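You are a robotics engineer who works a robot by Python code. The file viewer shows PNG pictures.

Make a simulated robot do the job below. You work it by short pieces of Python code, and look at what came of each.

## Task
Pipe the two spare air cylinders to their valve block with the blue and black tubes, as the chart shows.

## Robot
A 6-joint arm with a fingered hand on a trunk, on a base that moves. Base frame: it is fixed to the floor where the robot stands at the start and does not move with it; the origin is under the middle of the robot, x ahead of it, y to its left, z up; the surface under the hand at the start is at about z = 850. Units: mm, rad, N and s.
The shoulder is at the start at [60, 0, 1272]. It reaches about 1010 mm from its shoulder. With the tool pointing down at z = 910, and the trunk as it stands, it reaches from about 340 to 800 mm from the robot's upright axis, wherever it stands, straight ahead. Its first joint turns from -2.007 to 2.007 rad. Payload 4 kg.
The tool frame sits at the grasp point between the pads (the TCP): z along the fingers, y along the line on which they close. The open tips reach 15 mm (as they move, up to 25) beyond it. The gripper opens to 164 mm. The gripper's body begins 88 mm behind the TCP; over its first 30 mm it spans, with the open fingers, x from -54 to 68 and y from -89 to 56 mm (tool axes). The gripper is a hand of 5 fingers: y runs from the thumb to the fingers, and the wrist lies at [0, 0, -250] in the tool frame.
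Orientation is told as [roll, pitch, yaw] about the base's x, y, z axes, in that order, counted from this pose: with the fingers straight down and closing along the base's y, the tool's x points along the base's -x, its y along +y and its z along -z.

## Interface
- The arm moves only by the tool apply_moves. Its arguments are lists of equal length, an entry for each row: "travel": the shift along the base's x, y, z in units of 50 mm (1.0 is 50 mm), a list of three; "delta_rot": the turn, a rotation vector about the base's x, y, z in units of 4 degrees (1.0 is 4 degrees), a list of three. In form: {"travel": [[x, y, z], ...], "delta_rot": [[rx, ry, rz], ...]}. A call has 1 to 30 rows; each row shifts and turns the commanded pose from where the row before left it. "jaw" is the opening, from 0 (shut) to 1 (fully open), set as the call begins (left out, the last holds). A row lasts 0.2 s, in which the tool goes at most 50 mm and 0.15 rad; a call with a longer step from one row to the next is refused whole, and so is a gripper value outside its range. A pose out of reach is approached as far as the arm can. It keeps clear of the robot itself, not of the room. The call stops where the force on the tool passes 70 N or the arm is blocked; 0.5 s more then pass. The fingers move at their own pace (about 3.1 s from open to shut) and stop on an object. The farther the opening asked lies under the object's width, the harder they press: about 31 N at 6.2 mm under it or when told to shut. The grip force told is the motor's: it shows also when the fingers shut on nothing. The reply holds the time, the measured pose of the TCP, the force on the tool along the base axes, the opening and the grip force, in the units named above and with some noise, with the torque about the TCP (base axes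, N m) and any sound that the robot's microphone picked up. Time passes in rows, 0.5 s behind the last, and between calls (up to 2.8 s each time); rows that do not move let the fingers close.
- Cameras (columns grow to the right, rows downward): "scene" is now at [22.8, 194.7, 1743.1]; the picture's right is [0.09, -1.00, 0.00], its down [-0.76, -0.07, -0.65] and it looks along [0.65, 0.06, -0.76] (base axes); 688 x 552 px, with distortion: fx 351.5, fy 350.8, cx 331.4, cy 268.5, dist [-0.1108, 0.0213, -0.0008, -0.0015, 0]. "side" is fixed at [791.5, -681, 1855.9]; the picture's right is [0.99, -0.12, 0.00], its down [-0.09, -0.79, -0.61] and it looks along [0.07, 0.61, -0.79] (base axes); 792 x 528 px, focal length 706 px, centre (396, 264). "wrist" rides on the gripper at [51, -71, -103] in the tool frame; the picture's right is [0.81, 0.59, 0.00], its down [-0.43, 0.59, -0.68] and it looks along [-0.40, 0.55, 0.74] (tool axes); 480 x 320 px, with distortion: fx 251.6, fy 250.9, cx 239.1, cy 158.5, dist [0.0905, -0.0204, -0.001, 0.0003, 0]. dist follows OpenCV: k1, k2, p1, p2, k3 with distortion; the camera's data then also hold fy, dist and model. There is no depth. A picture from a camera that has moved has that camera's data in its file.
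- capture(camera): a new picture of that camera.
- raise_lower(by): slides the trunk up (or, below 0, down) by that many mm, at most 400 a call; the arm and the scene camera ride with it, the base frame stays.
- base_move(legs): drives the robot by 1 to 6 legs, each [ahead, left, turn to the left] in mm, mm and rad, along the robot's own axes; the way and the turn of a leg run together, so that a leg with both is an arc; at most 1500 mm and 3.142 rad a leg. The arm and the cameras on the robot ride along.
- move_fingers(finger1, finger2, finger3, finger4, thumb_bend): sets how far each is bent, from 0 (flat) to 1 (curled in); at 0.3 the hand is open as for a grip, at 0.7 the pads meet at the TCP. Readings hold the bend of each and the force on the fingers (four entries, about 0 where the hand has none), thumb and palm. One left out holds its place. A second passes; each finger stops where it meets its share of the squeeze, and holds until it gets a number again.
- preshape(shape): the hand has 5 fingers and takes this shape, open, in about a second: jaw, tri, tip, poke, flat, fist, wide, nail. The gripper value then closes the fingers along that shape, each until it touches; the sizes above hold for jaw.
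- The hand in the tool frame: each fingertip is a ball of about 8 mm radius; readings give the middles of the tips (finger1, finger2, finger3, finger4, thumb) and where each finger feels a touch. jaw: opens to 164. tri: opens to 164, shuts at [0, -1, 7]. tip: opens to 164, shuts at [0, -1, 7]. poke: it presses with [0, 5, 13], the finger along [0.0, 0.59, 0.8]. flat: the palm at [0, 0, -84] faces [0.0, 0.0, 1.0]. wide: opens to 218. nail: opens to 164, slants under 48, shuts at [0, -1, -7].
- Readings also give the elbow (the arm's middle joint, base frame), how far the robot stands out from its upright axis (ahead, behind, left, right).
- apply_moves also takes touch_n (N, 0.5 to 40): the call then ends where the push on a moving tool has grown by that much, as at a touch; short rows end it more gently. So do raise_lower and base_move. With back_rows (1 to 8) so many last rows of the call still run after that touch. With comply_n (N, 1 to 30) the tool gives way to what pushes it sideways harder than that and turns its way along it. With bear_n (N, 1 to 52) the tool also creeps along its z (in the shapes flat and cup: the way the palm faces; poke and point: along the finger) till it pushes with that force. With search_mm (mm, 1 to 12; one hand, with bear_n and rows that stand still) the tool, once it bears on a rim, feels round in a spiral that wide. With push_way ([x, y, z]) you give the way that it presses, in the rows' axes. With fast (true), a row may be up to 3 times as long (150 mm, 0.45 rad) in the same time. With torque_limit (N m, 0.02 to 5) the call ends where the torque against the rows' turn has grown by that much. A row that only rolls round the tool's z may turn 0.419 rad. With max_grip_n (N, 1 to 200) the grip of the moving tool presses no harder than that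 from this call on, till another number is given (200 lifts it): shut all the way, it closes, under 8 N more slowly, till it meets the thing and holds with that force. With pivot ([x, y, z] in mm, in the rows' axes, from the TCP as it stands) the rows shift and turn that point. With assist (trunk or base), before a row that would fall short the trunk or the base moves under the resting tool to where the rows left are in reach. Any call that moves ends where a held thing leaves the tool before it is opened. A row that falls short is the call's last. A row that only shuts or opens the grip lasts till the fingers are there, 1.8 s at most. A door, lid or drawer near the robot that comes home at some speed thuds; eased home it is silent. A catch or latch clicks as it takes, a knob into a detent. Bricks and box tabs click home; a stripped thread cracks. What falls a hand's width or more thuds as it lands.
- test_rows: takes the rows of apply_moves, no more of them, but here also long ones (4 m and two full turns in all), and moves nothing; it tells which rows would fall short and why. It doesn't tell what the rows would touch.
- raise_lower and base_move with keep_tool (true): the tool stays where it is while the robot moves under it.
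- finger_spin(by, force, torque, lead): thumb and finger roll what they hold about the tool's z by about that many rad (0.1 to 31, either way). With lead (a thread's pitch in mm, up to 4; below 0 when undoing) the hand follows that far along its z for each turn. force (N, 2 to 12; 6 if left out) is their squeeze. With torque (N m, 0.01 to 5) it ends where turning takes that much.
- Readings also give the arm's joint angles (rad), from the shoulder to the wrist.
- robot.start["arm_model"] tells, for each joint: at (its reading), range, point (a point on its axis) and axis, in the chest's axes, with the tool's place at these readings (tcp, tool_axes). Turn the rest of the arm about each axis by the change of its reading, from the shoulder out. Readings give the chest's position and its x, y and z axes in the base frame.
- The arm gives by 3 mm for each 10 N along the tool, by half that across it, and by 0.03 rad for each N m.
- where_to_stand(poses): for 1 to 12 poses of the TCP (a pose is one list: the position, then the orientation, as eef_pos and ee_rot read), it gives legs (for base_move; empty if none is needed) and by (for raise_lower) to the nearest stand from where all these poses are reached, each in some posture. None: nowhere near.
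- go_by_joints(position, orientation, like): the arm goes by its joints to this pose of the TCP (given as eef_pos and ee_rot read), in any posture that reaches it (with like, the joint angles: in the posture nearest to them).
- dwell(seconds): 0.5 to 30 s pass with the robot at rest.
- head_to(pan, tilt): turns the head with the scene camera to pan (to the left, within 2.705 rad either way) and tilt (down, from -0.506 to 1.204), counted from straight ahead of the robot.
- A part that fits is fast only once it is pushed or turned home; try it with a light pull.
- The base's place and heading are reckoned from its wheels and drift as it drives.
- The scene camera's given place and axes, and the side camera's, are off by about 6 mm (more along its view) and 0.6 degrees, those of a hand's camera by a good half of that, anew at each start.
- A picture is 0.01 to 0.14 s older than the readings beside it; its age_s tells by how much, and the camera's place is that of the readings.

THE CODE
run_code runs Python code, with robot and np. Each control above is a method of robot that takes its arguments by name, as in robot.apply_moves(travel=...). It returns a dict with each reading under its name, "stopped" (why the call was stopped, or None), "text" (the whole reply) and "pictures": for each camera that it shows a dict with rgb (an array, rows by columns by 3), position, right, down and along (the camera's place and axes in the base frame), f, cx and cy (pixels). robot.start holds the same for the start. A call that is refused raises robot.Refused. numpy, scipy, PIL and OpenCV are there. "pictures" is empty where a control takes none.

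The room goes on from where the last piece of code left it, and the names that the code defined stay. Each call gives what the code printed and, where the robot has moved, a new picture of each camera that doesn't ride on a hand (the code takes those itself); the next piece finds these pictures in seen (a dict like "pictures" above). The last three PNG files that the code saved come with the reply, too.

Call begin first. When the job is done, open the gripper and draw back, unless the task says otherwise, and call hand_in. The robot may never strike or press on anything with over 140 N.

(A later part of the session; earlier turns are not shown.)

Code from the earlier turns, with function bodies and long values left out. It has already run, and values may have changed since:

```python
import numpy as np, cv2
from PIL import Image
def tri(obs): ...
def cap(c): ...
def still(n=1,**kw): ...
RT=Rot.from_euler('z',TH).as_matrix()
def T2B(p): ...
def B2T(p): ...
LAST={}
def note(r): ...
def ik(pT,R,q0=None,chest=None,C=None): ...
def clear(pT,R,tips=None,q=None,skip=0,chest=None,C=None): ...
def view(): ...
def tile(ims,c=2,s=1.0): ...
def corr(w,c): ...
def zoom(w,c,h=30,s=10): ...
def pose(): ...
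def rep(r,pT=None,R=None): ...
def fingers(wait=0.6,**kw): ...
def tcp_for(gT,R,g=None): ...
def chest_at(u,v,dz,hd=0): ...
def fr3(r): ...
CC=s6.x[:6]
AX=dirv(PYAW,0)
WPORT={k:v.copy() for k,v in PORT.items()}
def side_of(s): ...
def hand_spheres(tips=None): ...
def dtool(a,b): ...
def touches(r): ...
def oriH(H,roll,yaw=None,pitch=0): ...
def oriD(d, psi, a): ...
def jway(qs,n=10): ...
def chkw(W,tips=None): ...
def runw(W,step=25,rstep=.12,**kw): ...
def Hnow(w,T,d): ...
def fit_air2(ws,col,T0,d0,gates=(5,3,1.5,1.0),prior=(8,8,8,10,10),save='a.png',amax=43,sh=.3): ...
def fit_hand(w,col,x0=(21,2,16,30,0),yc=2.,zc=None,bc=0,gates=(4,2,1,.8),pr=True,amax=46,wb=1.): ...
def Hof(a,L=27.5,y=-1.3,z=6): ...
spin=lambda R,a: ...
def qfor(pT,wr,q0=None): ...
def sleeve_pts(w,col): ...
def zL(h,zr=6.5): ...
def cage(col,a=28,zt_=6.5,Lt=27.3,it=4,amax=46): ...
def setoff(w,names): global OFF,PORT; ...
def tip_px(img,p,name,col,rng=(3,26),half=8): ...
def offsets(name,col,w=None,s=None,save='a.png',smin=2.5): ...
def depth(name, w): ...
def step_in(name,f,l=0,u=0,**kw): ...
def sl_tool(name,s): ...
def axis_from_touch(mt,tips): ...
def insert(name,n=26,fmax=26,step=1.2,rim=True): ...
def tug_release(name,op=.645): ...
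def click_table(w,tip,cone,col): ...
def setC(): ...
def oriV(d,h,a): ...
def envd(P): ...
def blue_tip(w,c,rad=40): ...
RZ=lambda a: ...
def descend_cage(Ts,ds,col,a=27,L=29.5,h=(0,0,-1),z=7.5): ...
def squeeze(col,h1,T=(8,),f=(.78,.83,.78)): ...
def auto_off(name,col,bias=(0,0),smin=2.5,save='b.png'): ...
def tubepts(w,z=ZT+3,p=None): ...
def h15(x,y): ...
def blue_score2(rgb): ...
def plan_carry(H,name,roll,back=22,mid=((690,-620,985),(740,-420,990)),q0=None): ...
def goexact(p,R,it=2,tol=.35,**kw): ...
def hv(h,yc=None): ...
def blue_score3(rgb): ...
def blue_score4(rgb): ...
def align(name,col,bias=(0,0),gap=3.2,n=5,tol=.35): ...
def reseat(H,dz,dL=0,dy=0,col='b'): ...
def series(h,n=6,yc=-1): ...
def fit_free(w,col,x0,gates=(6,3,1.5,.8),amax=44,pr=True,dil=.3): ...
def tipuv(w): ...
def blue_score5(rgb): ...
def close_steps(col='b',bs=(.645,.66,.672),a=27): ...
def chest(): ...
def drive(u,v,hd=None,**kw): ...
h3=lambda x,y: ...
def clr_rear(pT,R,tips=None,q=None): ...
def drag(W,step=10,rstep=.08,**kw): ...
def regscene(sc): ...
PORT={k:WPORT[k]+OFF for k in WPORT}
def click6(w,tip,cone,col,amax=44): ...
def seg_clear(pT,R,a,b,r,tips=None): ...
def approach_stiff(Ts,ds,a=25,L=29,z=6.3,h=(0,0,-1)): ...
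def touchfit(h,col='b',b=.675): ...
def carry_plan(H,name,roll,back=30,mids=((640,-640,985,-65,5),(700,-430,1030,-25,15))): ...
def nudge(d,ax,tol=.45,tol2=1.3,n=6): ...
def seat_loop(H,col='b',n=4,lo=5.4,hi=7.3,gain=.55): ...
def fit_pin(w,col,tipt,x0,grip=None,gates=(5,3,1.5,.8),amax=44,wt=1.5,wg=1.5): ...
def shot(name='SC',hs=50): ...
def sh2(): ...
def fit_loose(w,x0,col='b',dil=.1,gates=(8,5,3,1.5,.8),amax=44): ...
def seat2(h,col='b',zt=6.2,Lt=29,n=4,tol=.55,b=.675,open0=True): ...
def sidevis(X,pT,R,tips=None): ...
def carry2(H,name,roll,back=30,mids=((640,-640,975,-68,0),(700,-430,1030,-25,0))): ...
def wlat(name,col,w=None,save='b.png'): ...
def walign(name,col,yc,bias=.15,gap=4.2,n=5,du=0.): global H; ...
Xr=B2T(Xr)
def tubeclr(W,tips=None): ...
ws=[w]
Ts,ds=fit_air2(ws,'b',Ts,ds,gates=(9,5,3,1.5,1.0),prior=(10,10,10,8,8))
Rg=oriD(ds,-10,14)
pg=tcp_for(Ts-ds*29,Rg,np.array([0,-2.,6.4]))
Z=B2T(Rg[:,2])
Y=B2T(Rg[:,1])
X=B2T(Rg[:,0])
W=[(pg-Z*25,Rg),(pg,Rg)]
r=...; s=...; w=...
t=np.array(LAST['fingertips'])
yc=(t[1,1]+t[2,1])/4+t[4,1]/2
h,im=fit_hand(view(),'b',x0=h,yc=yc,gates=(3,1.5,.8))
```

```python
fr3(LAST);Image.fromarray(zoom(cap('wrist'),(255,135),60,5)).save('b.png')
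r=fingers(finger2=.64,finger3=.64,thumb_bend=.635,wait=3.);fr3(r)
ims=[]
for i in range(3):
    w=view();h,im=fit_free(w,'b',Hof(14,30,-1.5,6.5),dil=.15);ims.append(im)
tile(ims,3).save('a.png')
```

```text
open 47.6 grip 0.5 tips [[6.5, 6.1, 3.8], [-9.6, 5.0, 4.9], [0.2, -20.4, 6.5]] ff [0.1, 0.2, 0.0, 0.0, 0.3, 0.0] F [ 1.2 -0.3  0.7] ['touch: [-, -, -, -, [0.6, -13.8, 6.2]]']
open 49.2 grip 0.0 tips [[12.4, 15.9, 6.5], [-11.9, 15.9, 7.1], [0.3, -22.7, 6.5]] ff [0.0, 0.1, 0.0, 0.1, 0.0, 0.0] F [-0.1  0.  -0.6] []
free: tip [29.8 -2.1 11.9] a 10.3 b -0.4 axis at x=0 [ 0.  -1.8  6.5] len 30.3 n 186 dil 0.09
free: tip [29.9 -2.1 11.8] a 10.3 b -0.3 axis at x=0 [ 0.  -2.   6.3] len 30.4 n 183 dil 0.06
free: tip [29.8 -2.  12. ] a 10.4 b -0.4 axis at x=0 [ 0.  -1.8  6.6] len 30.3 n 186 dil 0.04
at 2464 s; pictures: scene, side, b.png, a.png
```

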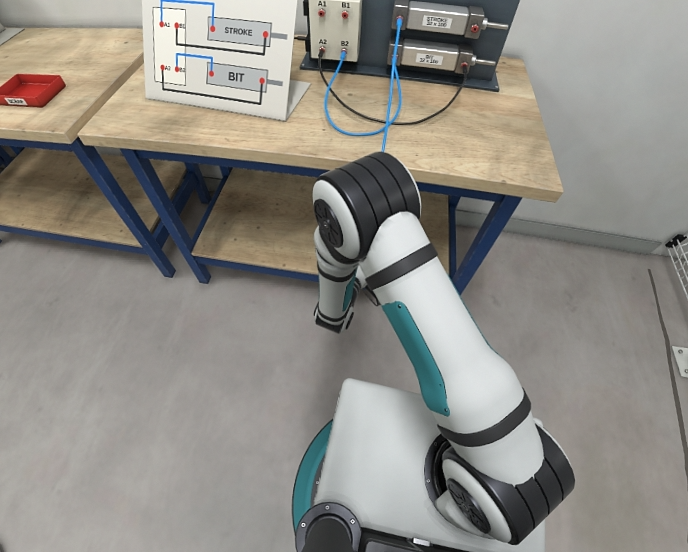

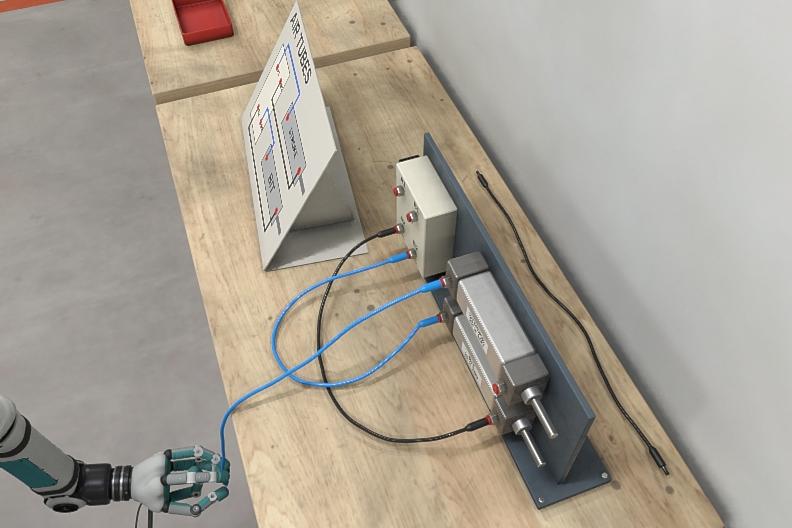

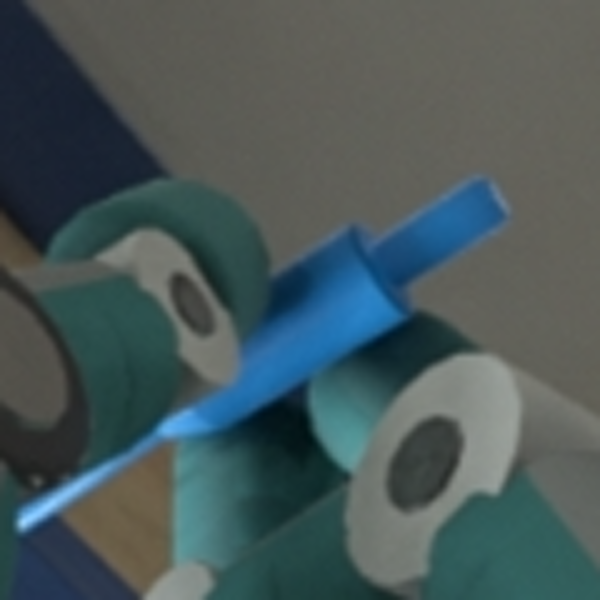

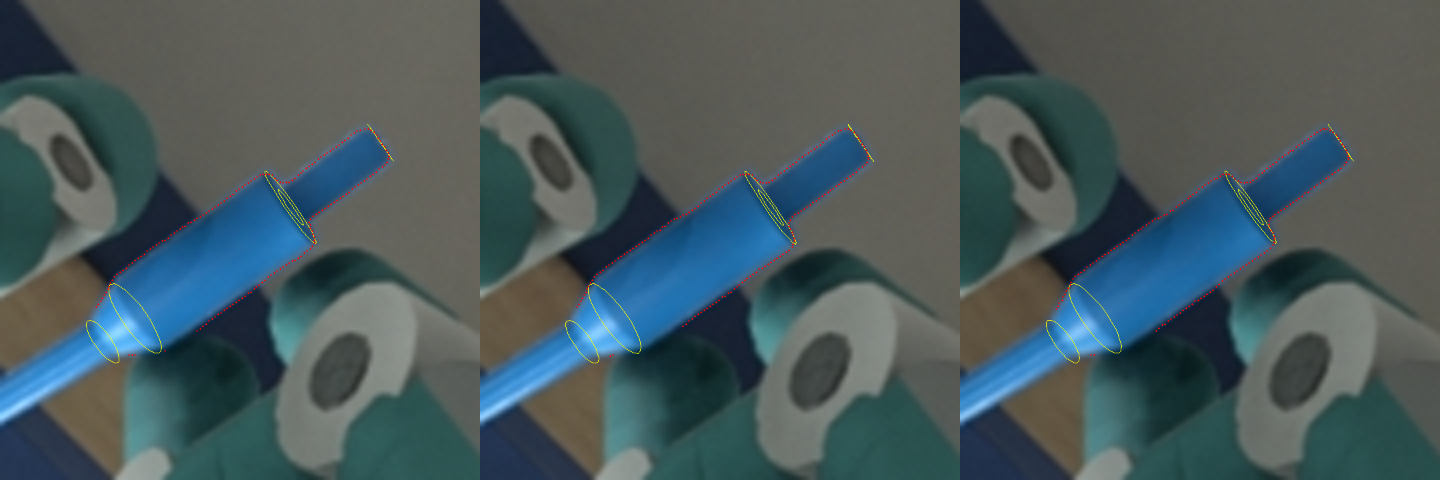

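```python
note(still(1,max_grip_n=22))
r=fingers(finger2=.664,finger3=.664,thumb_bend=.666,wait=.6);fr3(r)
H,yc=squeeze('b',Hof(12,30.3,-1,6.5),T=(5,));print(zL(H),yc)
```

```text
open 46.9 grip 0.1 tips [[9.8, 14.6, 7.0], [-10.4, 13.0, 7.2], [0.0, -15.8, 7.2]] ff [0.0, 0.0, 0.1, 0.0, 0.1, 0.0] F [ 0.6 -0.4  0.4] []
open 45.2 grip 14.3 tips [[7.1, 11.3, 5.0], [-7.5, 11.2, 4.5], [0.4, -10.9, 7.3]] ff [0.0, 7.6, 8.0, 0.1, 13.6, 0.0] F [ 0.6 -0.5  0.4] ['touch: [-, [6.5, 6.8, 6.9], [-5.7, 7.0, 5.3], -, [-0.2, -5.7, 7.8]]']
in hand: tip [29.4  0.8 14.8] a 11.7 b 0.5 axis at x=0 [0.  0.5 8.7] len 30.0 n 101 dil -0.10
touch axis [[4.7, 2.5, 9.5], [-4.4, 2.3, 7.8], [-0.2, -0.9, 9.0]] z at x=0 [8.5 8.7 9. ]
in hand: tip [29.4  0.8 14.8] a 11.9 b 0.6 axis at x=0 [0.  0.5 8.6] len 30.0 n 102 dil -0.11
open 45.2 grip 15.0 tips [[7.1, 11.3, 5.0], [-7.5, 11.2, 4.5], [0.4, -10.9, 7.3]] ff [0.0, 7.5, 8.0, 0.0, 13.7, 0.1] F [ 0.  -0.4  0.4] ['touch: [-, [5.8, 6.9, 7.0], [-6.4, 7.0, 5.8], -, [0.2, -5.9, 8.2]]']
(np.float64(8.630316404406273), np.float64(30.45285239216091)) 0.4708333333333332
at 2478 s; pictures: scene, side, a.png
```

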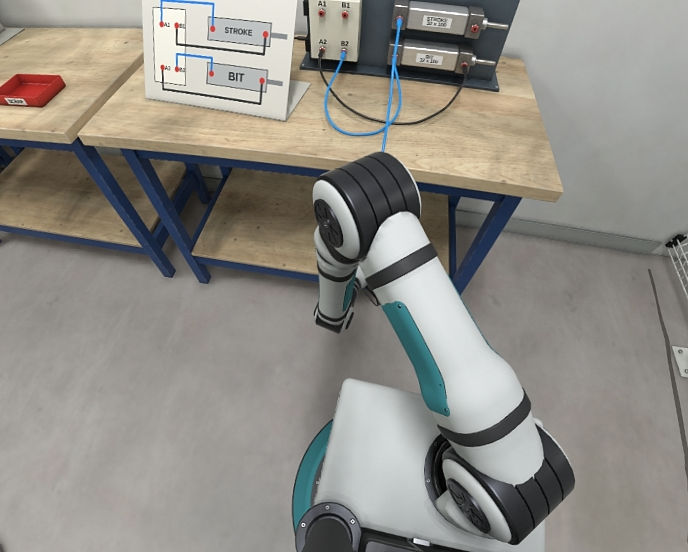

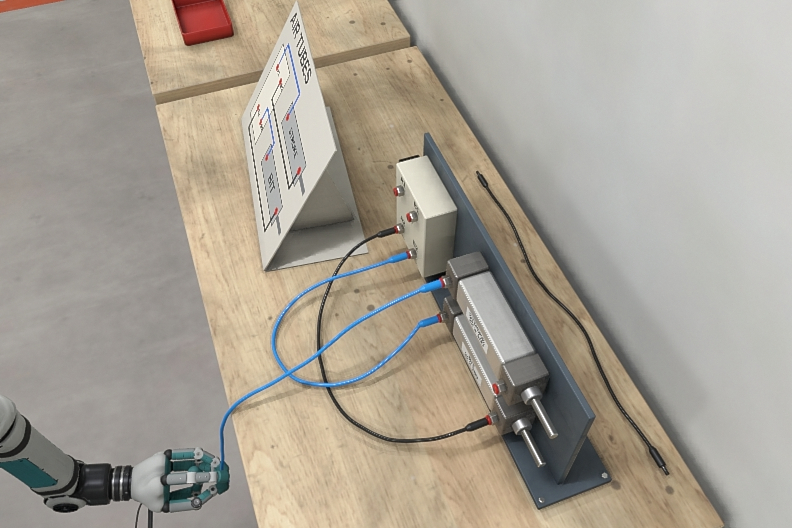

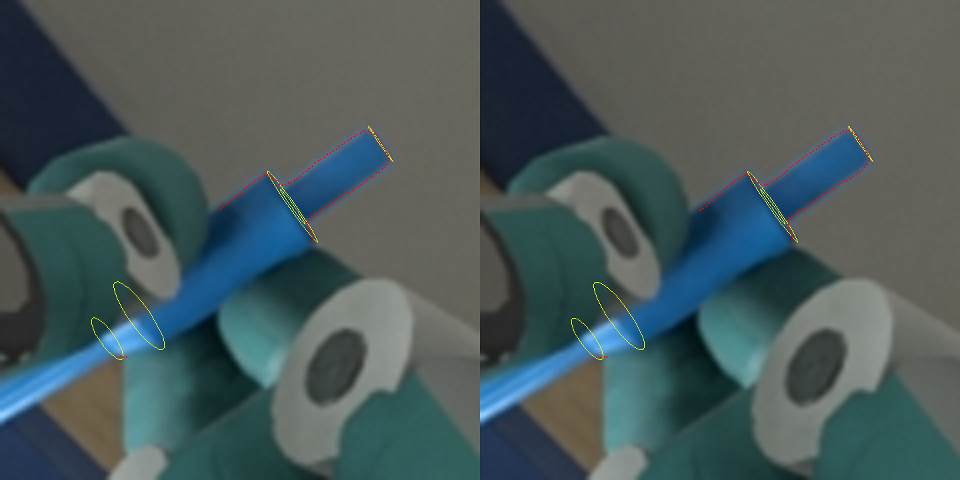

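```python
r=fingers(finger2=.645,finger3=.645,thumb_bend=.645,wait=1.5)
w=view();h1,_=fit_hand(w,'b',x0=Hof(12,30,-1.5,6.5),yc=-1.5)
p0=pose()[0];R=pose()[1];Z=B2T(R[:,2]);nudge(Z*1.9+B2T(R[:,0])*.6,Z,tol=.45,tol2=1.3,n=4);print(R.T@T2B(pose()[0]-p0))
note(robot.dwell(seconds=1));w=view();h2,_=fit_hand(w,'b',x0=h1,yc=-1.5)
r=fingers(finger2=.664,finger3=.664,thumb_bend=.666,wait=.6);fr3(r)
H,yc=squeeze('b',Hof(12,30,-1,6.5),T=(4,));print(zL(H),yc)
```

```text
in hand: tip [29.6 -1.5 13. ] a 11.9 b 0.1 axis at x=0 [ 0.  -1.6  6.7] len 30.3 n 204 dil 0.11
nudge 3 left [ 0.8 -0.7 -0.2]
[0.64 0.53 0.99]
in hand: tip [29.9 -1.6 10.3] a 10.0 b -0.3 axis at x=0 [ 0.  -1.4  5.1] len 30.3 n 177 dil -0.01
open 46.4 grip 0.1 tips [[10.4, 12.6, 6.4], [-8.6, 13.3, 7.2], [0.4, -16.6, 5.5]] ff [0.0, 0.0, 0.0, 0.0, 0.0, 0.0] F [-0.2 -0.3 -0.4] []
open 46.1 grip 15.4 tips [[7.3, 9.9, 3.9], [-7.0, 9.4, 3.6], [1.0, -12.1, 8.2]] ff [0.0, 8.1, 8.3, 0.0, 13.3, 0.0] F [ 0.3 -0.2  0.4] ['touch: [-, [4.9, 6.7, 6.5], [-5.1, 5.6, 4.0], -, [0.0, -7.1, 7.8]]']
in hand: tip [29.6 -1.  10.3] a 7.1 b -0.9 axis at x=0 [ 0.  -0.5  6.6] len 29.8 n 102 dil -0.10
touch axis [[2.6, 2.0, 8.4], [-2.9, 1.1, 4.9], [-0.8, -1.8, 7.6]] z at x=0 [8.1 5.2 7.7]
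in hand: tip [29.6 -1.2 10.1] a 6.7 b -1.3 axis at x=0 [ 0.  -0.5  6.6] len 29.8 n 104 dil -0.08
open 46.1 grip 15.1 tips [[7.3, 9.9, 3.9], [-7.0, 9.4, 3.6], [1.0, -12.1, 8.2]] ff [0.0, 8.1, 8.2, 0.0, 13.3, 0.1] F [ 0.7 -0.5  0.5] ['touch: [-, [4.1, 6.3, 6.0], [-4.2, 6.4, 3.4], -, [-0.2, -6.8, 7.9]]']
(np.float64(6.576277434945725), np.float64(29.784684303292593)) -0.5124999999999997
at 2501 s; pictures: scene, side, a.png
```

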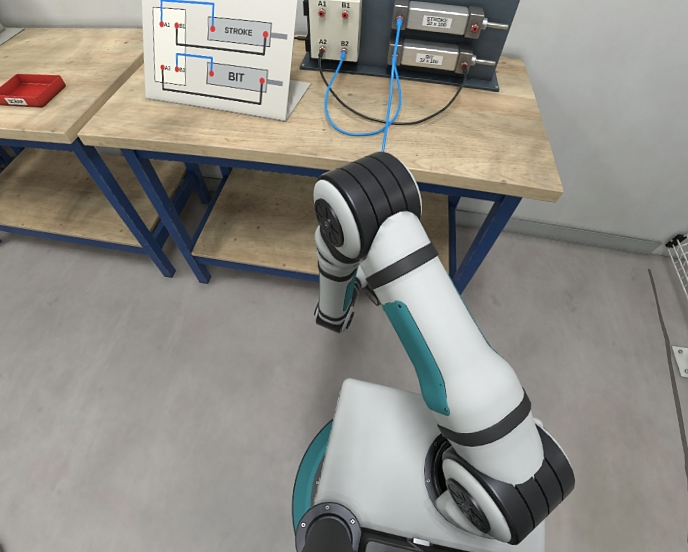

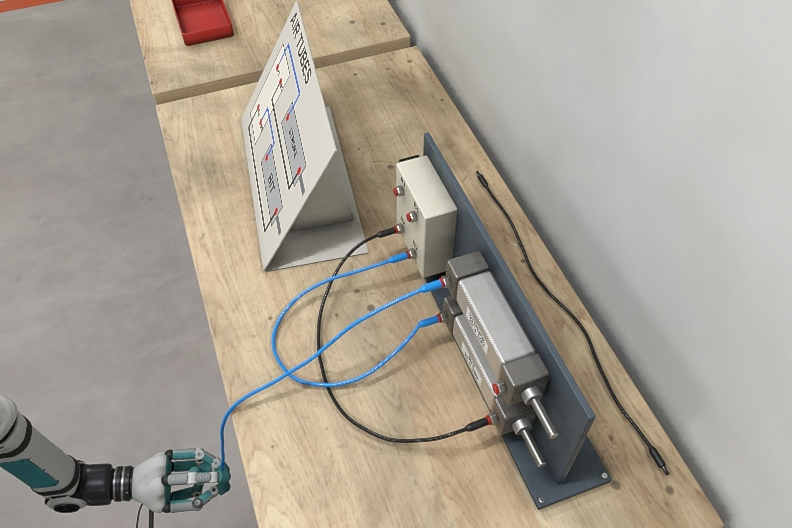

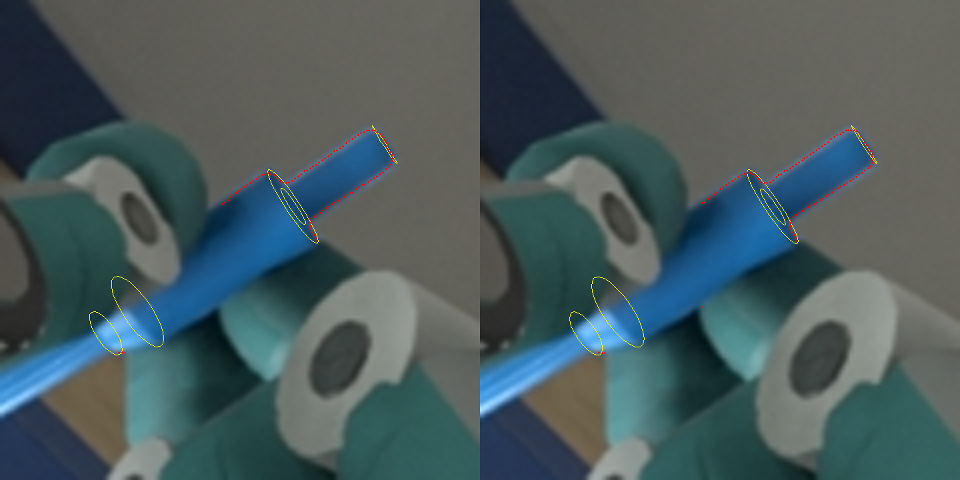

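```python
SK=[PORT['A1']]
tp=np.array(LAST['fingertips']);tp2=tp.copy();tp2[3]=[-39.4,-12.5,7.3]
for a in(7,15,22):
  for dep in(-25,6,13):
    out=[]
    for roll in(5,10,15,20,25):
        Hh=Hof(a,29.8,-.5,6.6);Rp=oriH(Hh,roll);pe=tcp_for(PORT['A1']+AX*dep,Rp,Hh[:3]);c=clear(pe,Rp,tp2.tolist());out.append((roll,c['panel'],c['fit'],c['chart']))
    print(a,dep,out)
Rp=oriH(H,17);pe=tcp_for(PORT['A1']+AX*13,Rp,H[:3])
for bu,bv in[(130,-300),(130,-220),(150,-260),(130,-380)]:
  for cz in(1060,1120,1180):
    ch,C=chest_at(bu,bv,cz-1272);q,e=ik(pe,Rp,[-.37,.68,0,1.24,0,1.09,1.95],ch,C);print(bu,bv,cz,q.round(2),round(e,1),clear(pe,Rp,tp2.tolist(),q=q,chest=ch,C=C)['chart'])
```

```text
7 -25 [(5, 39, 36, -5), (10, 38, 34, -5), (15, 38, 32, -2), (20, 37, 29, 4), (25, 37, 27, 9)]
7 6 [(5, 9, 17, -4), (10, 8, 15, 4), (15, 7, 11, 9), (20, 6, 7, 14), (25, 6, 4, 18)]
7 13 [(5, 3, 17, -2), (10, 2, 14, 5), (15, 1, 10, 13), (20, -1, 7, 17), (25, -1, 3, 20)]
15 -25 [(5, 45, 40, -11), (10, 45, 38, -11), (15, 45, 36, -5), (20, 44, 35, -1), (25, 44, 33, 5)]
15 6 [(5, 14, 19, -11), (10, 14, 17, -7), (15, 14, 14, 1), (20, 13, 10, 10), (25, 13, 7, 15)]
15 13 [(5, 7, 18, -7), (10, 7, 15, -4), (15, 7, 12, 3), (20, 7, 8, 11), (25, 6, 4, 17)]
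22 -25 [(5, 49, 43, -10), (10, 49, 41, -11), (15, 49, 40, -8), (20, 49, 39, -2), (25, 49, 37, 1)]
22 6 [(5, 18, 21, -11), (10, 18, 19, -8), (15, 18, 16, -3), (20, 18, 13, 5), (25, 18, 10, 12)]
22 13 [(5, 11, 19, -11), (10, 11, 16, -9), (15, 11, 13, -1), (20, 11, 10, 7), (25, 11, 6, 15)]
130 -300 1060 [-0.27  0.72  0.    1.04  0.27  1.21  1.76] 0.0 14
130 -300 1120 [-0.27  0.75  0.    1.13  0.29  1.09  1.72] 0.0 14
130 -300 1180 [-0.27  0.81  0.    1.19  0.31  0.98  1.68] 0.0 14
130 -220 1060 [-0.15  0.66  0.    1.14  0.3   1.21  1.63] 0.0 14
130 -220 1120 [-0.15  0.7   0.    1.22  0.31  1.09  1.59] 0.0 14
130 -220 1180 [-0.15  0.76  0.    1.28  0.34  0.98  1.55] 0.0 14
150 -260 1060 [-0.21  0.62  0.    1.21  0.29  1.16  1.69] 0.0 14
150 -260 1120 [-0.21  0.66  0.    1.29  0.31  1.04  1.65] 0.0 14
150 -260 1180 [-0.21  0.72  0.    1.34  0.33  0.93  1.6 ] 0.0 14
130 -380 1060 [-0.38  0.83  0.    0.86  0.25  1.25  1.89] 0.0 14
130 -380 1120 [-0.38  0.85  0.    0.97  0.26  1.12  1.86] 0.0 14
130 -380 1180 [-0.38  0.9   0.    1.04  0.28  1.01  1.82] 0.0 14
at 2501 s; pictures: none, as the robot has not moved
```

```python
q0=np.array(LAST['joint angles']);qa=qfor([450,-300,710],(-1.9,1.1,1.5),q0);qb=qfor([440,-320,810],(-1.4,.9,1.55),qa);qc=qfor([450,-330,900],(-.6,.85,1.7),qb);print(qa.round(2),qb.round(2),qc.round(2))
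W=jway([q0,qa,qb,qc]);ok=chkw(W,tips=LAST['fingertips']);print([np.round(x[0]).tolist() for x in W]);print([B2T(x[1]@dtool(*H[3:])).round(1).tolist() for x in W])
if ok:
    r=runw(W,step=18,rstep=.08);fr3(r)
    if not r['stopped'] and r['finger forces'][4]>8:
        r=note(robot.raise_lower(by=200));rep(r);fr3(r)
        w=view();H,im=fit_hand(w,'b',x0=H,yc=yc,gates=(4,2,1.5,.8),wb=.4);Image.fromarray(im).save('a.png')
```

```text
[-0.81  0.64  0.    2.24 -1.9   1.1   1.5 ] [-0.76  0.26  0.    2.23 -1.4   0.9   1.55] [-0.55  0.05  0.    2.01 -0.6   0.85  1.7 ]
way {'table': 74, 'panel': 418, 'fit': 408, 'chart': 320, 'wall': 693} ikerr 0.0 margin 0.12 min|q5| 0.85 qend [-0.55  0.05  0.    2.01 -0.6   0.85  1.7 ]
[[468.0, -287.0, 674.0], [450.0, -300.0, 710.0], [450.0, -317.0, 762.0], [440.0, -320.0, 810.0], [443.0, -334.0, 828.0], [444.0, -339.0, 848.0], [446.0, -338.0, 871.0], [450.0, -330.0, 900.0]]
[[-0.1, 0.1, -1.0], [-0.2, 0.2, -1.0], [-0.1, 0.5, -0.9], [0.0, 0.8, -0.7], [0.2, 0.8, -0.5], [0.4, 0.9, -0.3], [0.6, 0.8, -0.1], [0.7, 0.7, 0.1]]
at [ 453.2 -331.9  901. ] F [-0.8  0.2  0.3] err [ 3.2 -1.9  1. ] rot 0.60deg q [-0.55  0.05  0.    2.01 -0.6   0.86  1.7 ] 
open 46.4 grip 15.8 tips [[7.3, 9.9, 3.9], [-6.3, 10.2, 3.6], [1.0, -12.1, 8.2]] ff [0.1, 9.4, 9.0, 0.0, 13.7, 0.1] F [-0.8  0.2  0.3] ['touch: [-, [5.7, 6.1, 6.3], [-3.9, 6.1, 4.4], -, [0.0, -6.6, 7.9]]']
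at [ 454.3 -332.  1101. ] F [-0.1  1.  -0.6] q [-0.55  0.05  0.    2.   -0.6   0.86  1.69] 
open 46.4 grip 15.7 tips [[5.7, 10.3, 5.1], [-6.3, 10.2, 3.6], [1.0, -12.1, 8.2]] ff [0.0, 10.0, 8.7, 0.1, 13.1, 0.1] F [-0.1  1.  -0.6] ['touch: [-, [5.3, 5.9, 5.1], [-4.0, 7.0, 5.4], -, [0.6, -7.6, 8.7]]']
in hand: tip [29.9 -2.   5.2] a -5.3 b -2.9 axis at x=0 [ 0.  -0.5  7.9] len 30.0 n 107 dil -0.01
at 2513 s; pictures: scene, side, a.png
```

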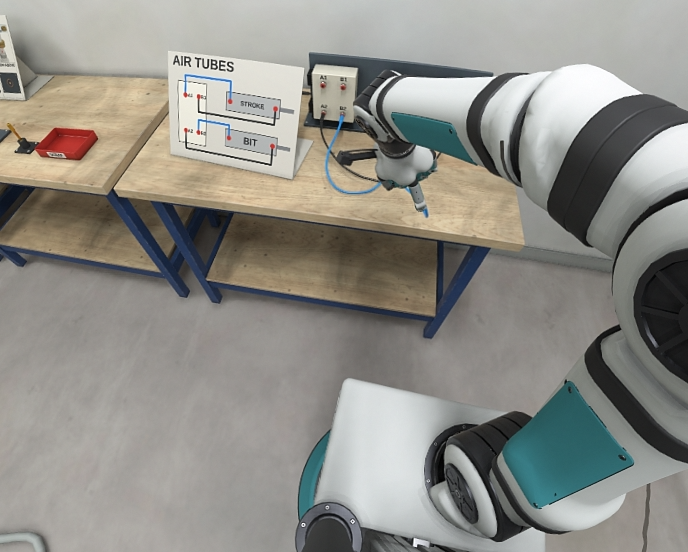

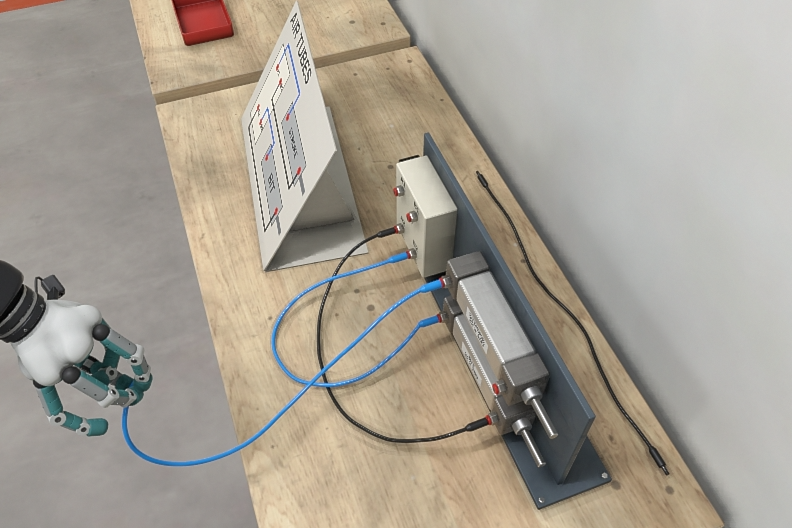

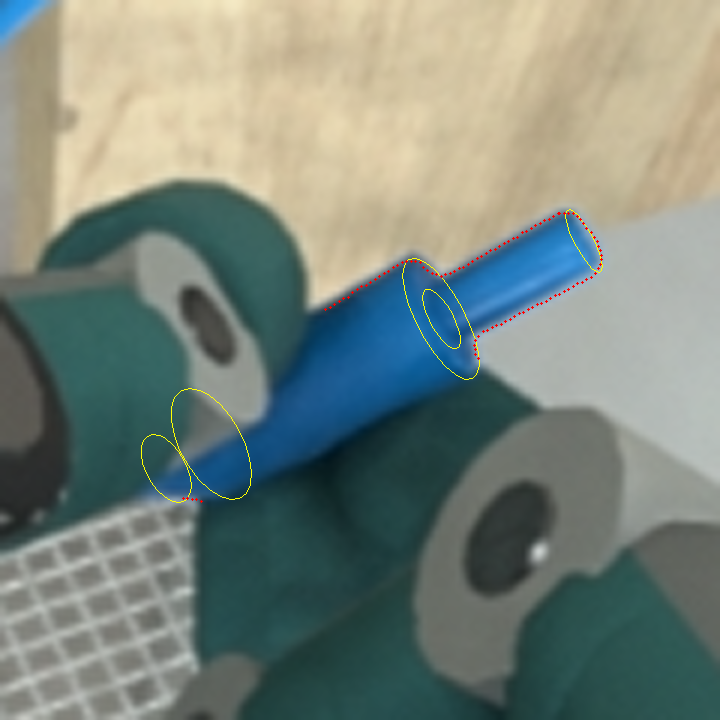

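```python
W=[(np.array([500,-390,1020.]),oriH(H,10,yaw=15))]
ok=chkw(W,tips=LAST['fingertips'])
if ok:
    r=runw(W,step=20,rstep=.08);r=fingers(finger4=.53,wait=0);fr3(r)
    w=view();H,im=fit_hand(w,'b',x0=H,yc=yc,gates=(4,2,1.5,.8),wb=.4)
    r=drive(138,-300);fr3(r);print(pose()[0])
    w=view();H,im=fit_hand(w,'b',x0=H,yc=yc,gates=(4,2,1.5,.8),wb=.4);Image.fromarray(im).save('a.png');Image.fromarray(w['rgb']).resize((960,640),Image.LANCZOS).save('b.png')
    sc=cap('scene');o=regscene(sc)
```

```text
way {'table': 158, 'panel': 341, 'fit': 332, 'chart': 360, 'wall': 590} ikerr 0.0 margin 0.19 min|q5| 0.91 qend [-0.14  0.48  0.    1.57  0.18  1.22  1.41]
at [ 499.4 -390.2 1017.3] F [-0.1 -0.6  0.2] err [-0.6 -0.2 -2.7] rot 0.24deg q [-0.14  0.47  0.    1.58  0.18  1.21  1.41] 
open 46.2 grip 15.7 tips [[5.7, 10.3, 5.1], [-5.7, 9.4, 4.0], [1.0, -12.1, 8.2]] ff [0.0, 10.4, 8.3, 0.1, 12.5, 0.0] F [ 0.5 -1.  -0.3] ['touch: [-, [4.7, 6.1, 5.4], [-3.6, 5.7, 6.9], -, [-0.8, -7.3, 8.0]]']
in hand: tip [29.2 -2.   1.9] a -13.6 b -2.9 axis at x=0 [ 0.  -0.5  9. ] len 30.1 n 102 dil 0.07
chest [ 136. -299. 1119.] hd -0.2 
open 46.2 grip 15.6 tips [[5.7, 10.3, 5.1], [-5.7, 9.4, 4.0], [1.0, -12.1, 8.2]] ff [0.0, 9.9, 8.2, 0.0, 12.2, 0.0] F [ 0.6 -0.5  0.6] ['touch: [-, [5.1, 5.0, 4.9], [-3.2, 5.9, 7.3], -, [0.0, -6.3, 7.4]]']
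[ 729.11 -187.31 1017.97]
in hand: tip [29.2 -1.6  2.8] a -13.4 b -2.2 axis at x=0 [ 0.  -0.5  9.7] len 30.1 n 105 dil -0.11
A1 [-16.5   5.    0. ] 0.7
B1 [-15.1   5.9   0. ] 0.3
SR [-9.3  6.3  0. ] 1.4
at 2524 s; pictures: scene, side, a.png, b.png
```

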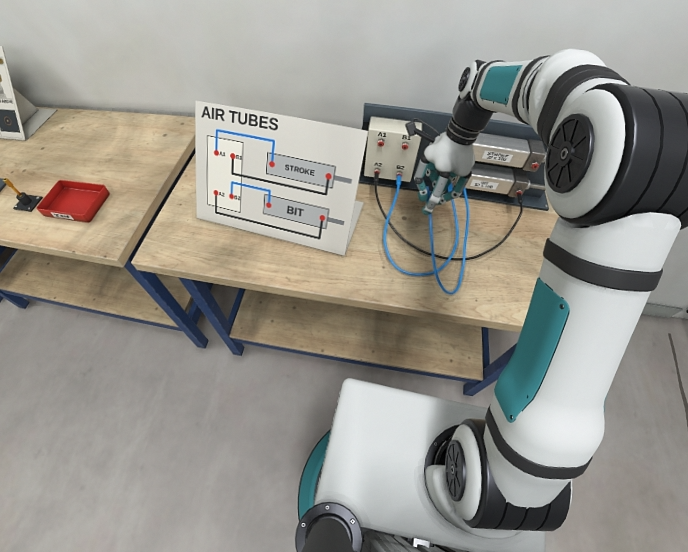

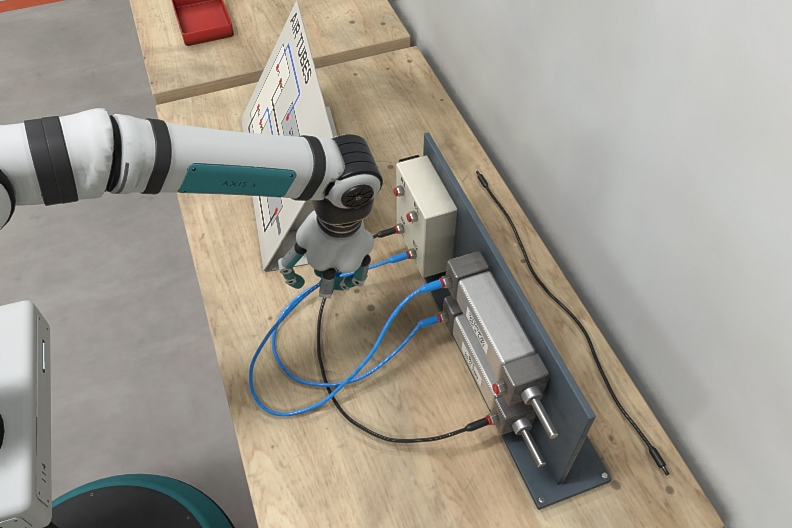

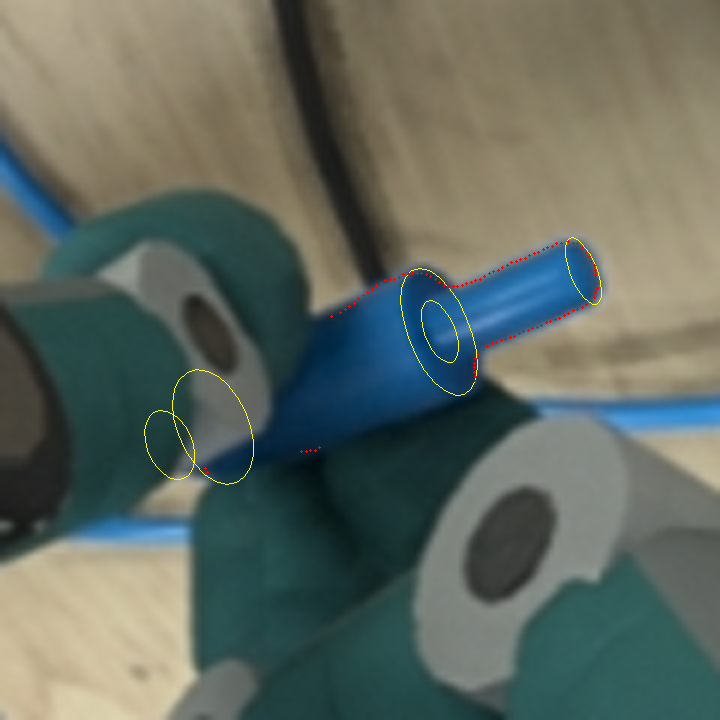

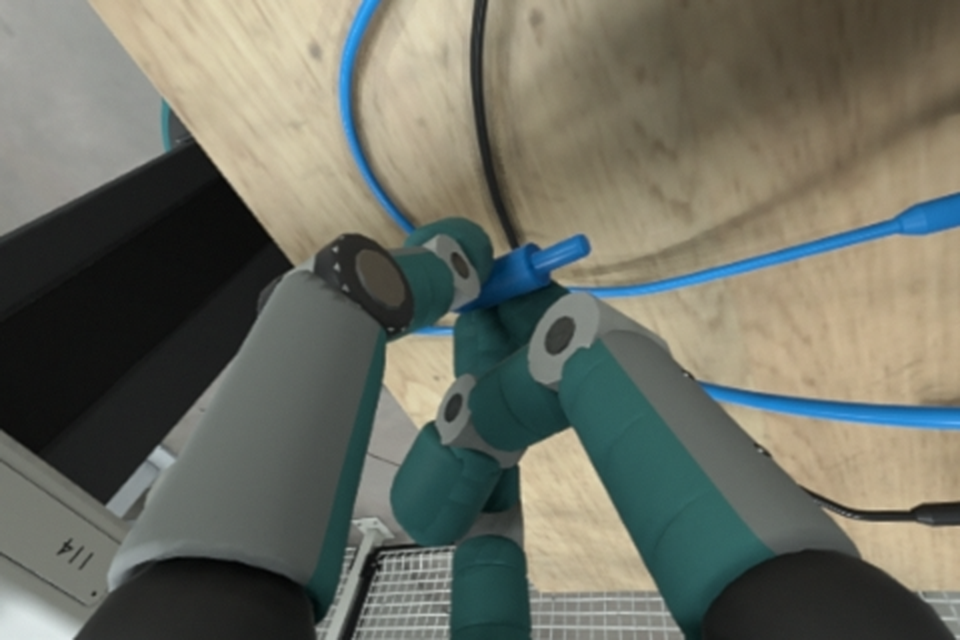

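```python
OFF=np.array([-15.3,5.8,0]);PORT={k:WPORT[k]+OFF for k in WPORT};SK=[PORT['A1']]
tp=LAST['fingertips'];S=hand_spheres(tp)
for pit in(0,6,12):
  for dep in(0,5):
    out=[]
    for roll in(-10,0,5,10,15,20):
        Rp=oriH(H,roll,pitch=pit);pe=tcp_for(PORT['A1']+AX*dep,Rp,H[:3]);c=clear(pe,Rp,tp);out.append((roll,c['panel'],c['fit'],c['chart']))
    print(pit,dep,out)
Rp=oriH(H,5,pitch=6);pe=tcp_for(PORT['A1']+AX*5,Rp,H[:3]);P=pe+S[:,:3]@(RT.T@Rp).T;d=envd(P)
for k in('panel','chart','fit'): i=(d[k]-S[:,3]).argmin();print(k,i,S[i],P[i]-PORT['A1'])
for cz in(1120,1200,1260):
    ch,C=chest_at(136,-299,cz-1272);print(cz,ik(pe,Rp,[-.37,.68,0,1.24,0,1.09,1.95],ch,C))
```

```text
0 0 [(-10, 2, 24, -2), (0, 3, 18, -1), (5, 1, 15, 2), (10, 0, 11, 7), (15, -1, 8, 13), (20, -1, 4, 18)]
0 5 [(-10, 0, 23, 3), (0, -1, 18, 2), (5, -2, 15, 5), (10, -5, 11, 9), (15, -6, 8, 14), (20, -6, 4, 20)]
6 0 [(-10, 5, 24, -3), (0, 6, 18, -2), (5, 5, 15, 2), (10, 3, 12, 8), (15, 2, 8, 13), (20, 2, 4, 18)]
6 5 [(-10, 2, 23, 2), (0, 2, 17, 1), (5, 1, 14, 4), (10, -2, 11, 9), (15, -3, 8, 14), (20, -3, 4, 20)]
12 0 [(-10, 8, 24, -9), (0, 10, 19, -2), (5, 8, 15, 2), (10, 6, 12, 8), (15, 5, 8, 14), (20, 4, 4, 19)]
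12 5 [(-10, 4, 23, -6), (0, 5, 17, 1), (5, 4, 14, 5), (10, 2, 11, 9), (15, 0, 8, 15), (20, -1, 4, 20)]
panel 19 [ 25.94  35.71 -37.25  10.5 ] [  7.47 -40.6   36.54]
chart 49 [-59.97 -19.49 -42.65  10.5 ] [-77.62  11.87  58.11]
fit 22 [ 21.29  29.31 -22.48  10.  ] [  0.83 -33.03  23.15]
1120 (array([-0.32,  1.01,  0.  ,  0.67,  0.12,  1.56,  1.86]), np.float64(1.5411380492246568e-13))
1200 (array([-0.32,  1.05,  0.  ,  0.8 ,  0.13,  1.4 ,  1.84]), np.float64(2.413978085982094e-13))
1260 (array([-0.32,  1.11,  0.  ,  0.83,  0.13,  1.3 ,  1.83]), np.float64(1.3518311400176288e-13))
at 2524 s; pictures: none, as the robot has not moved
```

```python
r=drive(-92,-500);fr3(r)
q0=np.array(LAST['joint angles']);qc2=qfor([470,-320,1085],(-.4,.9,1.6),q0);W=jway([q0,qc2]);ok=chkw(W,tips=LAST['fingertips'])
if ok:
    r=runw(W,step=18,rstep=.08);r=note(robot.raise_lower(by=-200));fr3(r)
    q0=np.array(LAST['joint angles']);qb=qfor([450,-310,800],(-1.4,.9,1.55),q0);qa=qfor([460,-295,710],(-1.9,1.1,1.5),qb)
    Rg=oriD([0,0,-1],-10,12);qe,e=ik([474,-274,642],Rg,qa)
    W=jway([q0,qb,qa,qe]);ok=chkw(W,tips=LAST['fingertips'])
    if ok:
        r=runw(W,step=18,rstep=.08);fr3(r);still(2)
        w=view();Image.fromarray(w['rgb']).resize((960,640),Image.LANCZOS).save('b.png')
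```

```text
chest [ -88. -504. 1120.] hd -0.3 
open 46.2 grip 15.4 tips [[5.7, 10.3, 5.1], [-5.7, 9.4, 4.0], [1.0, -12.1, 8.2]] ff [0.0, 10.2, 8.2, 0.1, 12.4, 0.1] F [0.5 0.5 0. ] ['touch: [-, [4.9, 6.2, 5.0], [-4.1, 6.0, 6.9], -, [0.6, -7.3, 7.8]]']
way {'table': 161, 'panel': 342, 'fit': 334, 'chart': 355, 'wall': 596} ikerr 0.0 margin 0.23 min|q5| 0.90 qend [-0.5   0.15  0.    1.89 -0.4   0.9   1.6 ]
at [ 469.8 -319.9 1083. ] F [ 1.4 -0.1 -0.3] err [-0.2  0.1 -2. ] rot 0.34deg q [-0.5   0.14  0.    1.9  -0.39  0.9   1.59] 
open 45.8 grip 15.7 tips [[5.7, 10.3, 5.1], [-5.7, 9.4, 4.0], [1.0, -12.1, 8.2]] ff [0.0, 9.8, 8.5, 0.0, 12.5, 0.0] F [-0.7  0.  -0.1] ['touch: [-, [4.5, 6.4, 4.5], [-3.7, 6.1, 7.8], -, [-0.3, -6.9, 7.8]]']
way {'table': 58, 'panel': 395, 'fit': 385, 'chart': 306, 'wall': 686} ikerr 0.0 margin 0.09 min|q5| 0.90 qend [-0.81  0.95  0.    2.12 -2.15  1.32  1.51]
at [ 472.6 -272.4  641.1] F [-0.7 -0.9  1. ] err [-1.4  1.6 -0.9] rot 0.32deg q [-0.81  0.94  0.    2.13 -2.14  1.32  1.51] 
open 45.8 grip 15.1 tips [[5.7, 10.3, 5.1], [-5.7, 9.4, 4.0], [0.0, -11.2, 7.9]] ff [0.0, 9.4, 8.5, 0.1, 12.5, 0.0] F [-0.7 -0.9  1. ] ['touch: [-, [5.2, 5.8, 5.5], [-4.4, 6.1, 7.4], -, [-0.2, -6.2, 7.9]]']
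at 2542 s; pictures: scene, side, b.png
```

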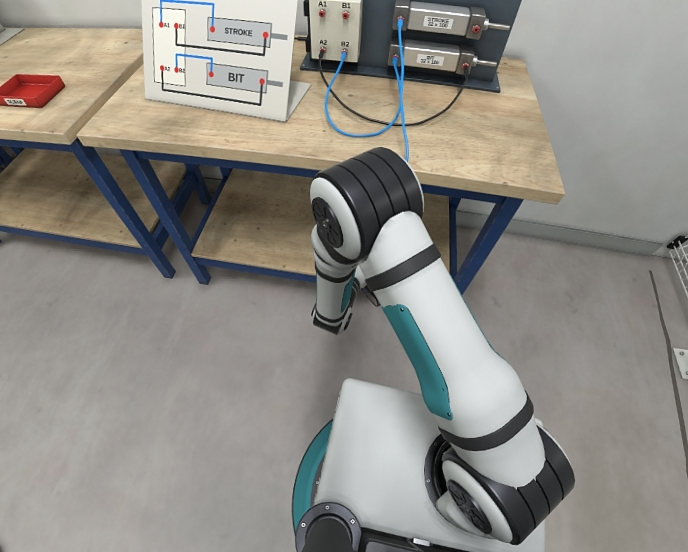

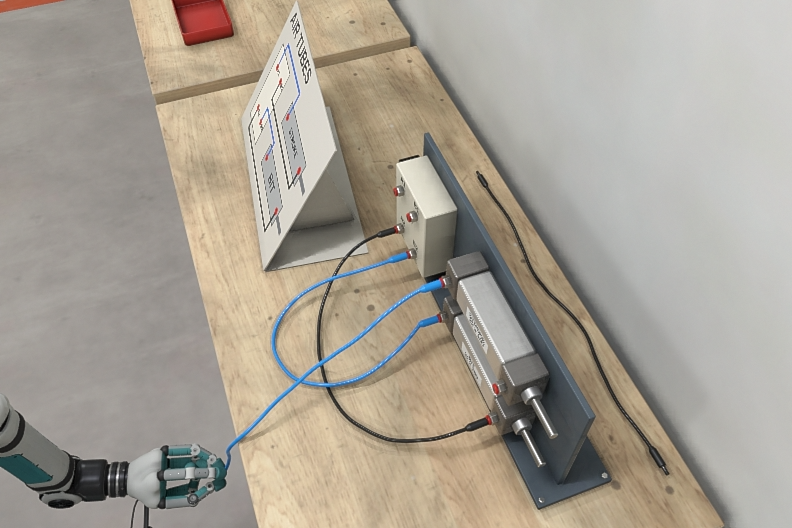

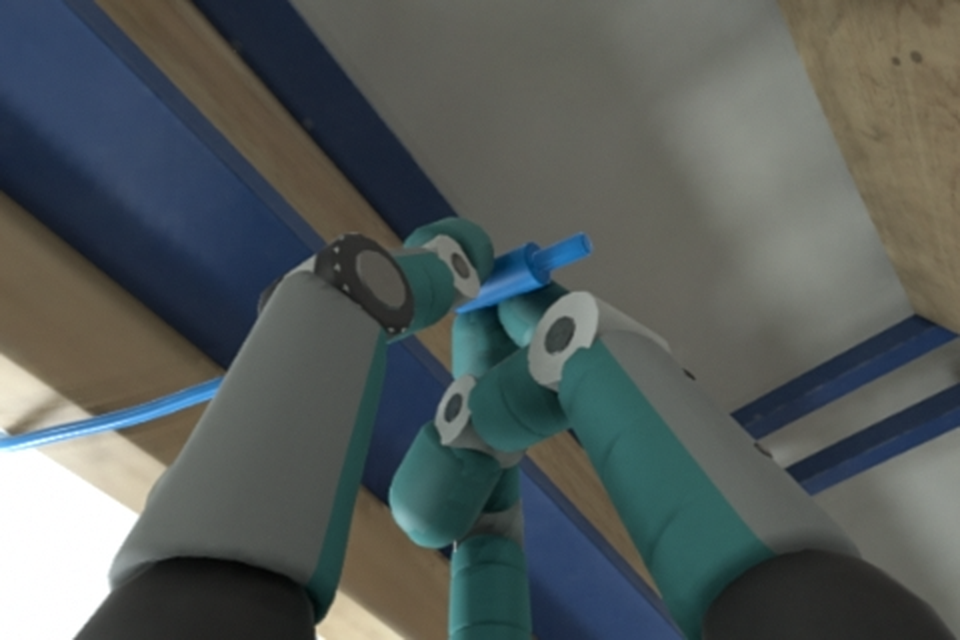

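```python
p,R=pose();W=[(p+[0,-35,0],R)]
if chkw(W,tips=LAST['fingertips']): r=runw(W,step=10)
r=fingers(finger2=.63,finger3=.63,thumb_bend=.625,finger4=.46,wait=1.2)
p,R=pose();Z=B2T(R[:,2]);Y=B2T(R[:,1]);X=B2T(R[:,0]);W=[(p-Z*60,R)]
if chkw(W,tips=LAST['fingertips']): r=runw(W,step=10)
note(robot.dwell(seconds=4));w=view();Image.fromarray(w['rgb']).resize((960,640),Image.LANCZOS).save('b.png')
```

```text
way {'table': 131, 'panel': 448, 'fit': 456, 'chart': 341, 'wall': 696} ikerr 0.0 margin 0.07 min|q5| 1.33 qend [-0.74  0.94  0.    2.18 -2.23  1.34  1.55]
at [ 473.1 -309.9  641.9] F [-1.2 -0.6  0. ] err [ 0.2 -2.4  0.5] rot 0.11deg q [-0.74  0.94  0.    2.19 -2.23  1.35  1.56] 
way {'table': 130, 'panel': 455, 'fit': 462, 'chart': 356, 'wall': 709} ikerr 0.0 margin 0.04 min|q5| 1.36 qend [-0.88  0.89  0.    2.29 -2.1   1.38  1.6 ]
at [ 413.7 -298.7  653.6] F [0.5 0.2 0.3] err [-1.7  1.  -0.9] rot 0.03deg q [-0.89  0.89  0.    2.3  -2.09  1.38  1.61]
at 2552 s; pictures: scene, side, b.png
```

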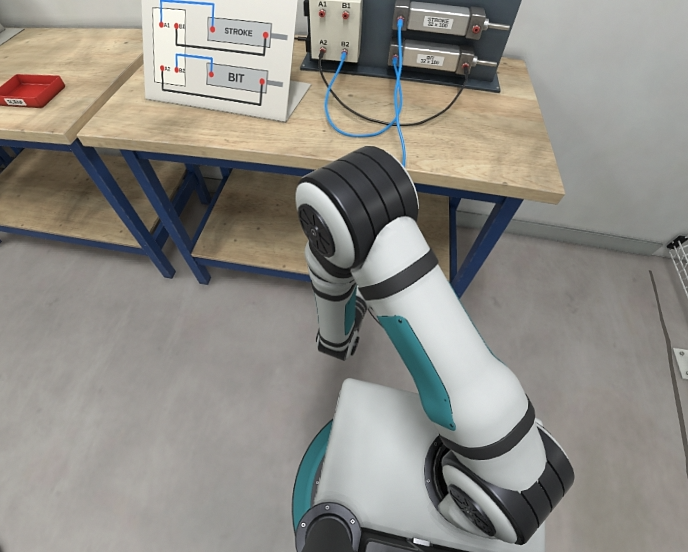

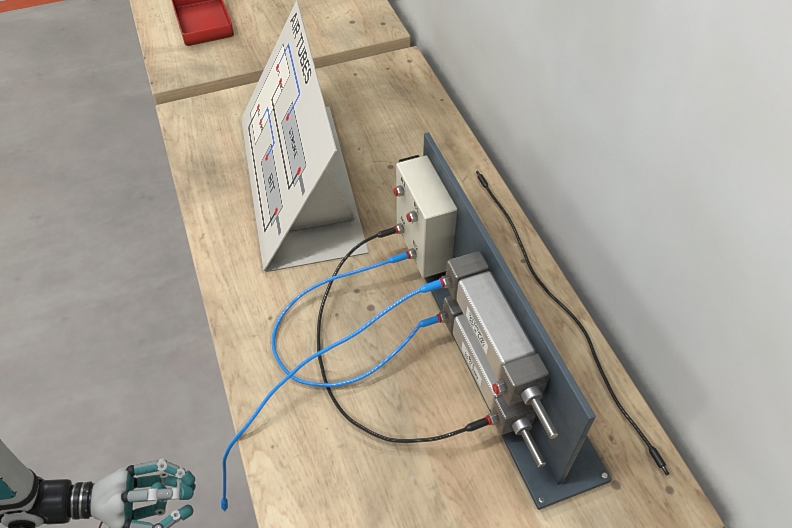

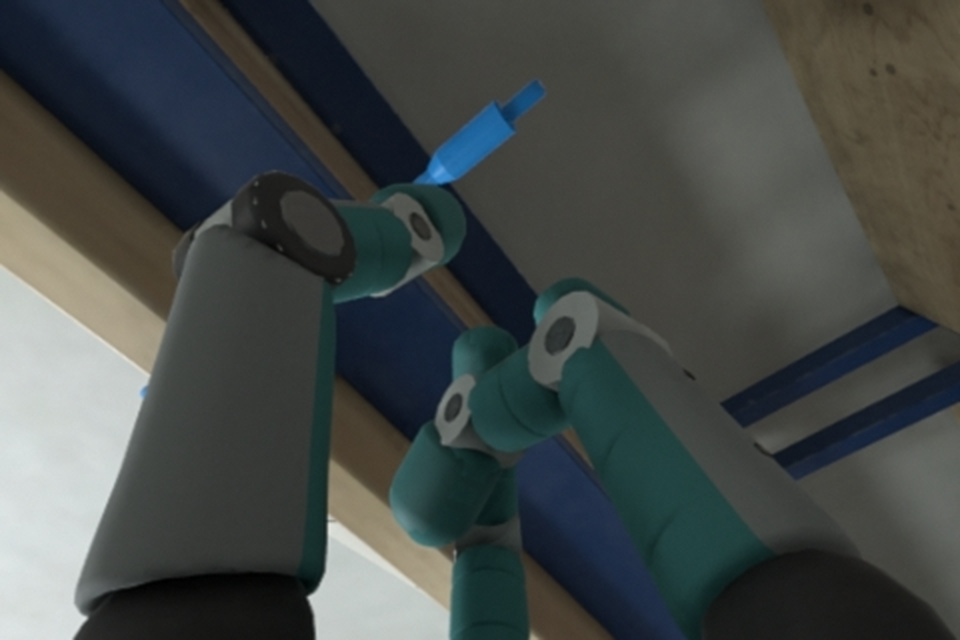

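```python
s=cap('side');Xr,e=tri([(corr(w,CC),*h2(436,178)),(side_of(s),223,499)]);Xr=B2T(Xr);print(Xr,e)
ds=np.array([0,0,-1.]);Ts=Xr-[0,0,45];Rg=oriD(ds,-10,20);pg=tcp_for(Ts-ds*29,Rg,np.array([0,-1.5,6.]));Z=B2T(Rg[:,2]);Y=B2T(Rg[:,1]);X=B2T(Rg[:,0])
ws=[w]
for d in[(-55,-45,-25),(-40,-5,-10)]:
    W=[(pg+Z*d[0]+Y*d[1]+X*d[2],Rg)]
    if chkw(W,tips=LAST['fingertips']): r=runw(W,step=12);still(3);ws.append(view())
tile([x['rgb'] for x in ws],3,1).save('b.png')
Ts,ds=fit_air2(ws,'b',Ts,ds,gates=(9,5,3,1.5,1.0),prior=(10,10,10,8,8))
```

```text
Traceback (most recent call last):
  File "code357", line 1, in <module>
    s=cap('side');Xr,e=tri([(corr(w,CC),*h2(436,178)),(side_of(s),223,499)]);Xr=B2T(Xr);print(Xr,e)
                                         ~~^^^^^^^^^
TypeError: 'numpy.ndarray' object is not callable
at 2552 s; pictures: none, as the robot has not moved
```

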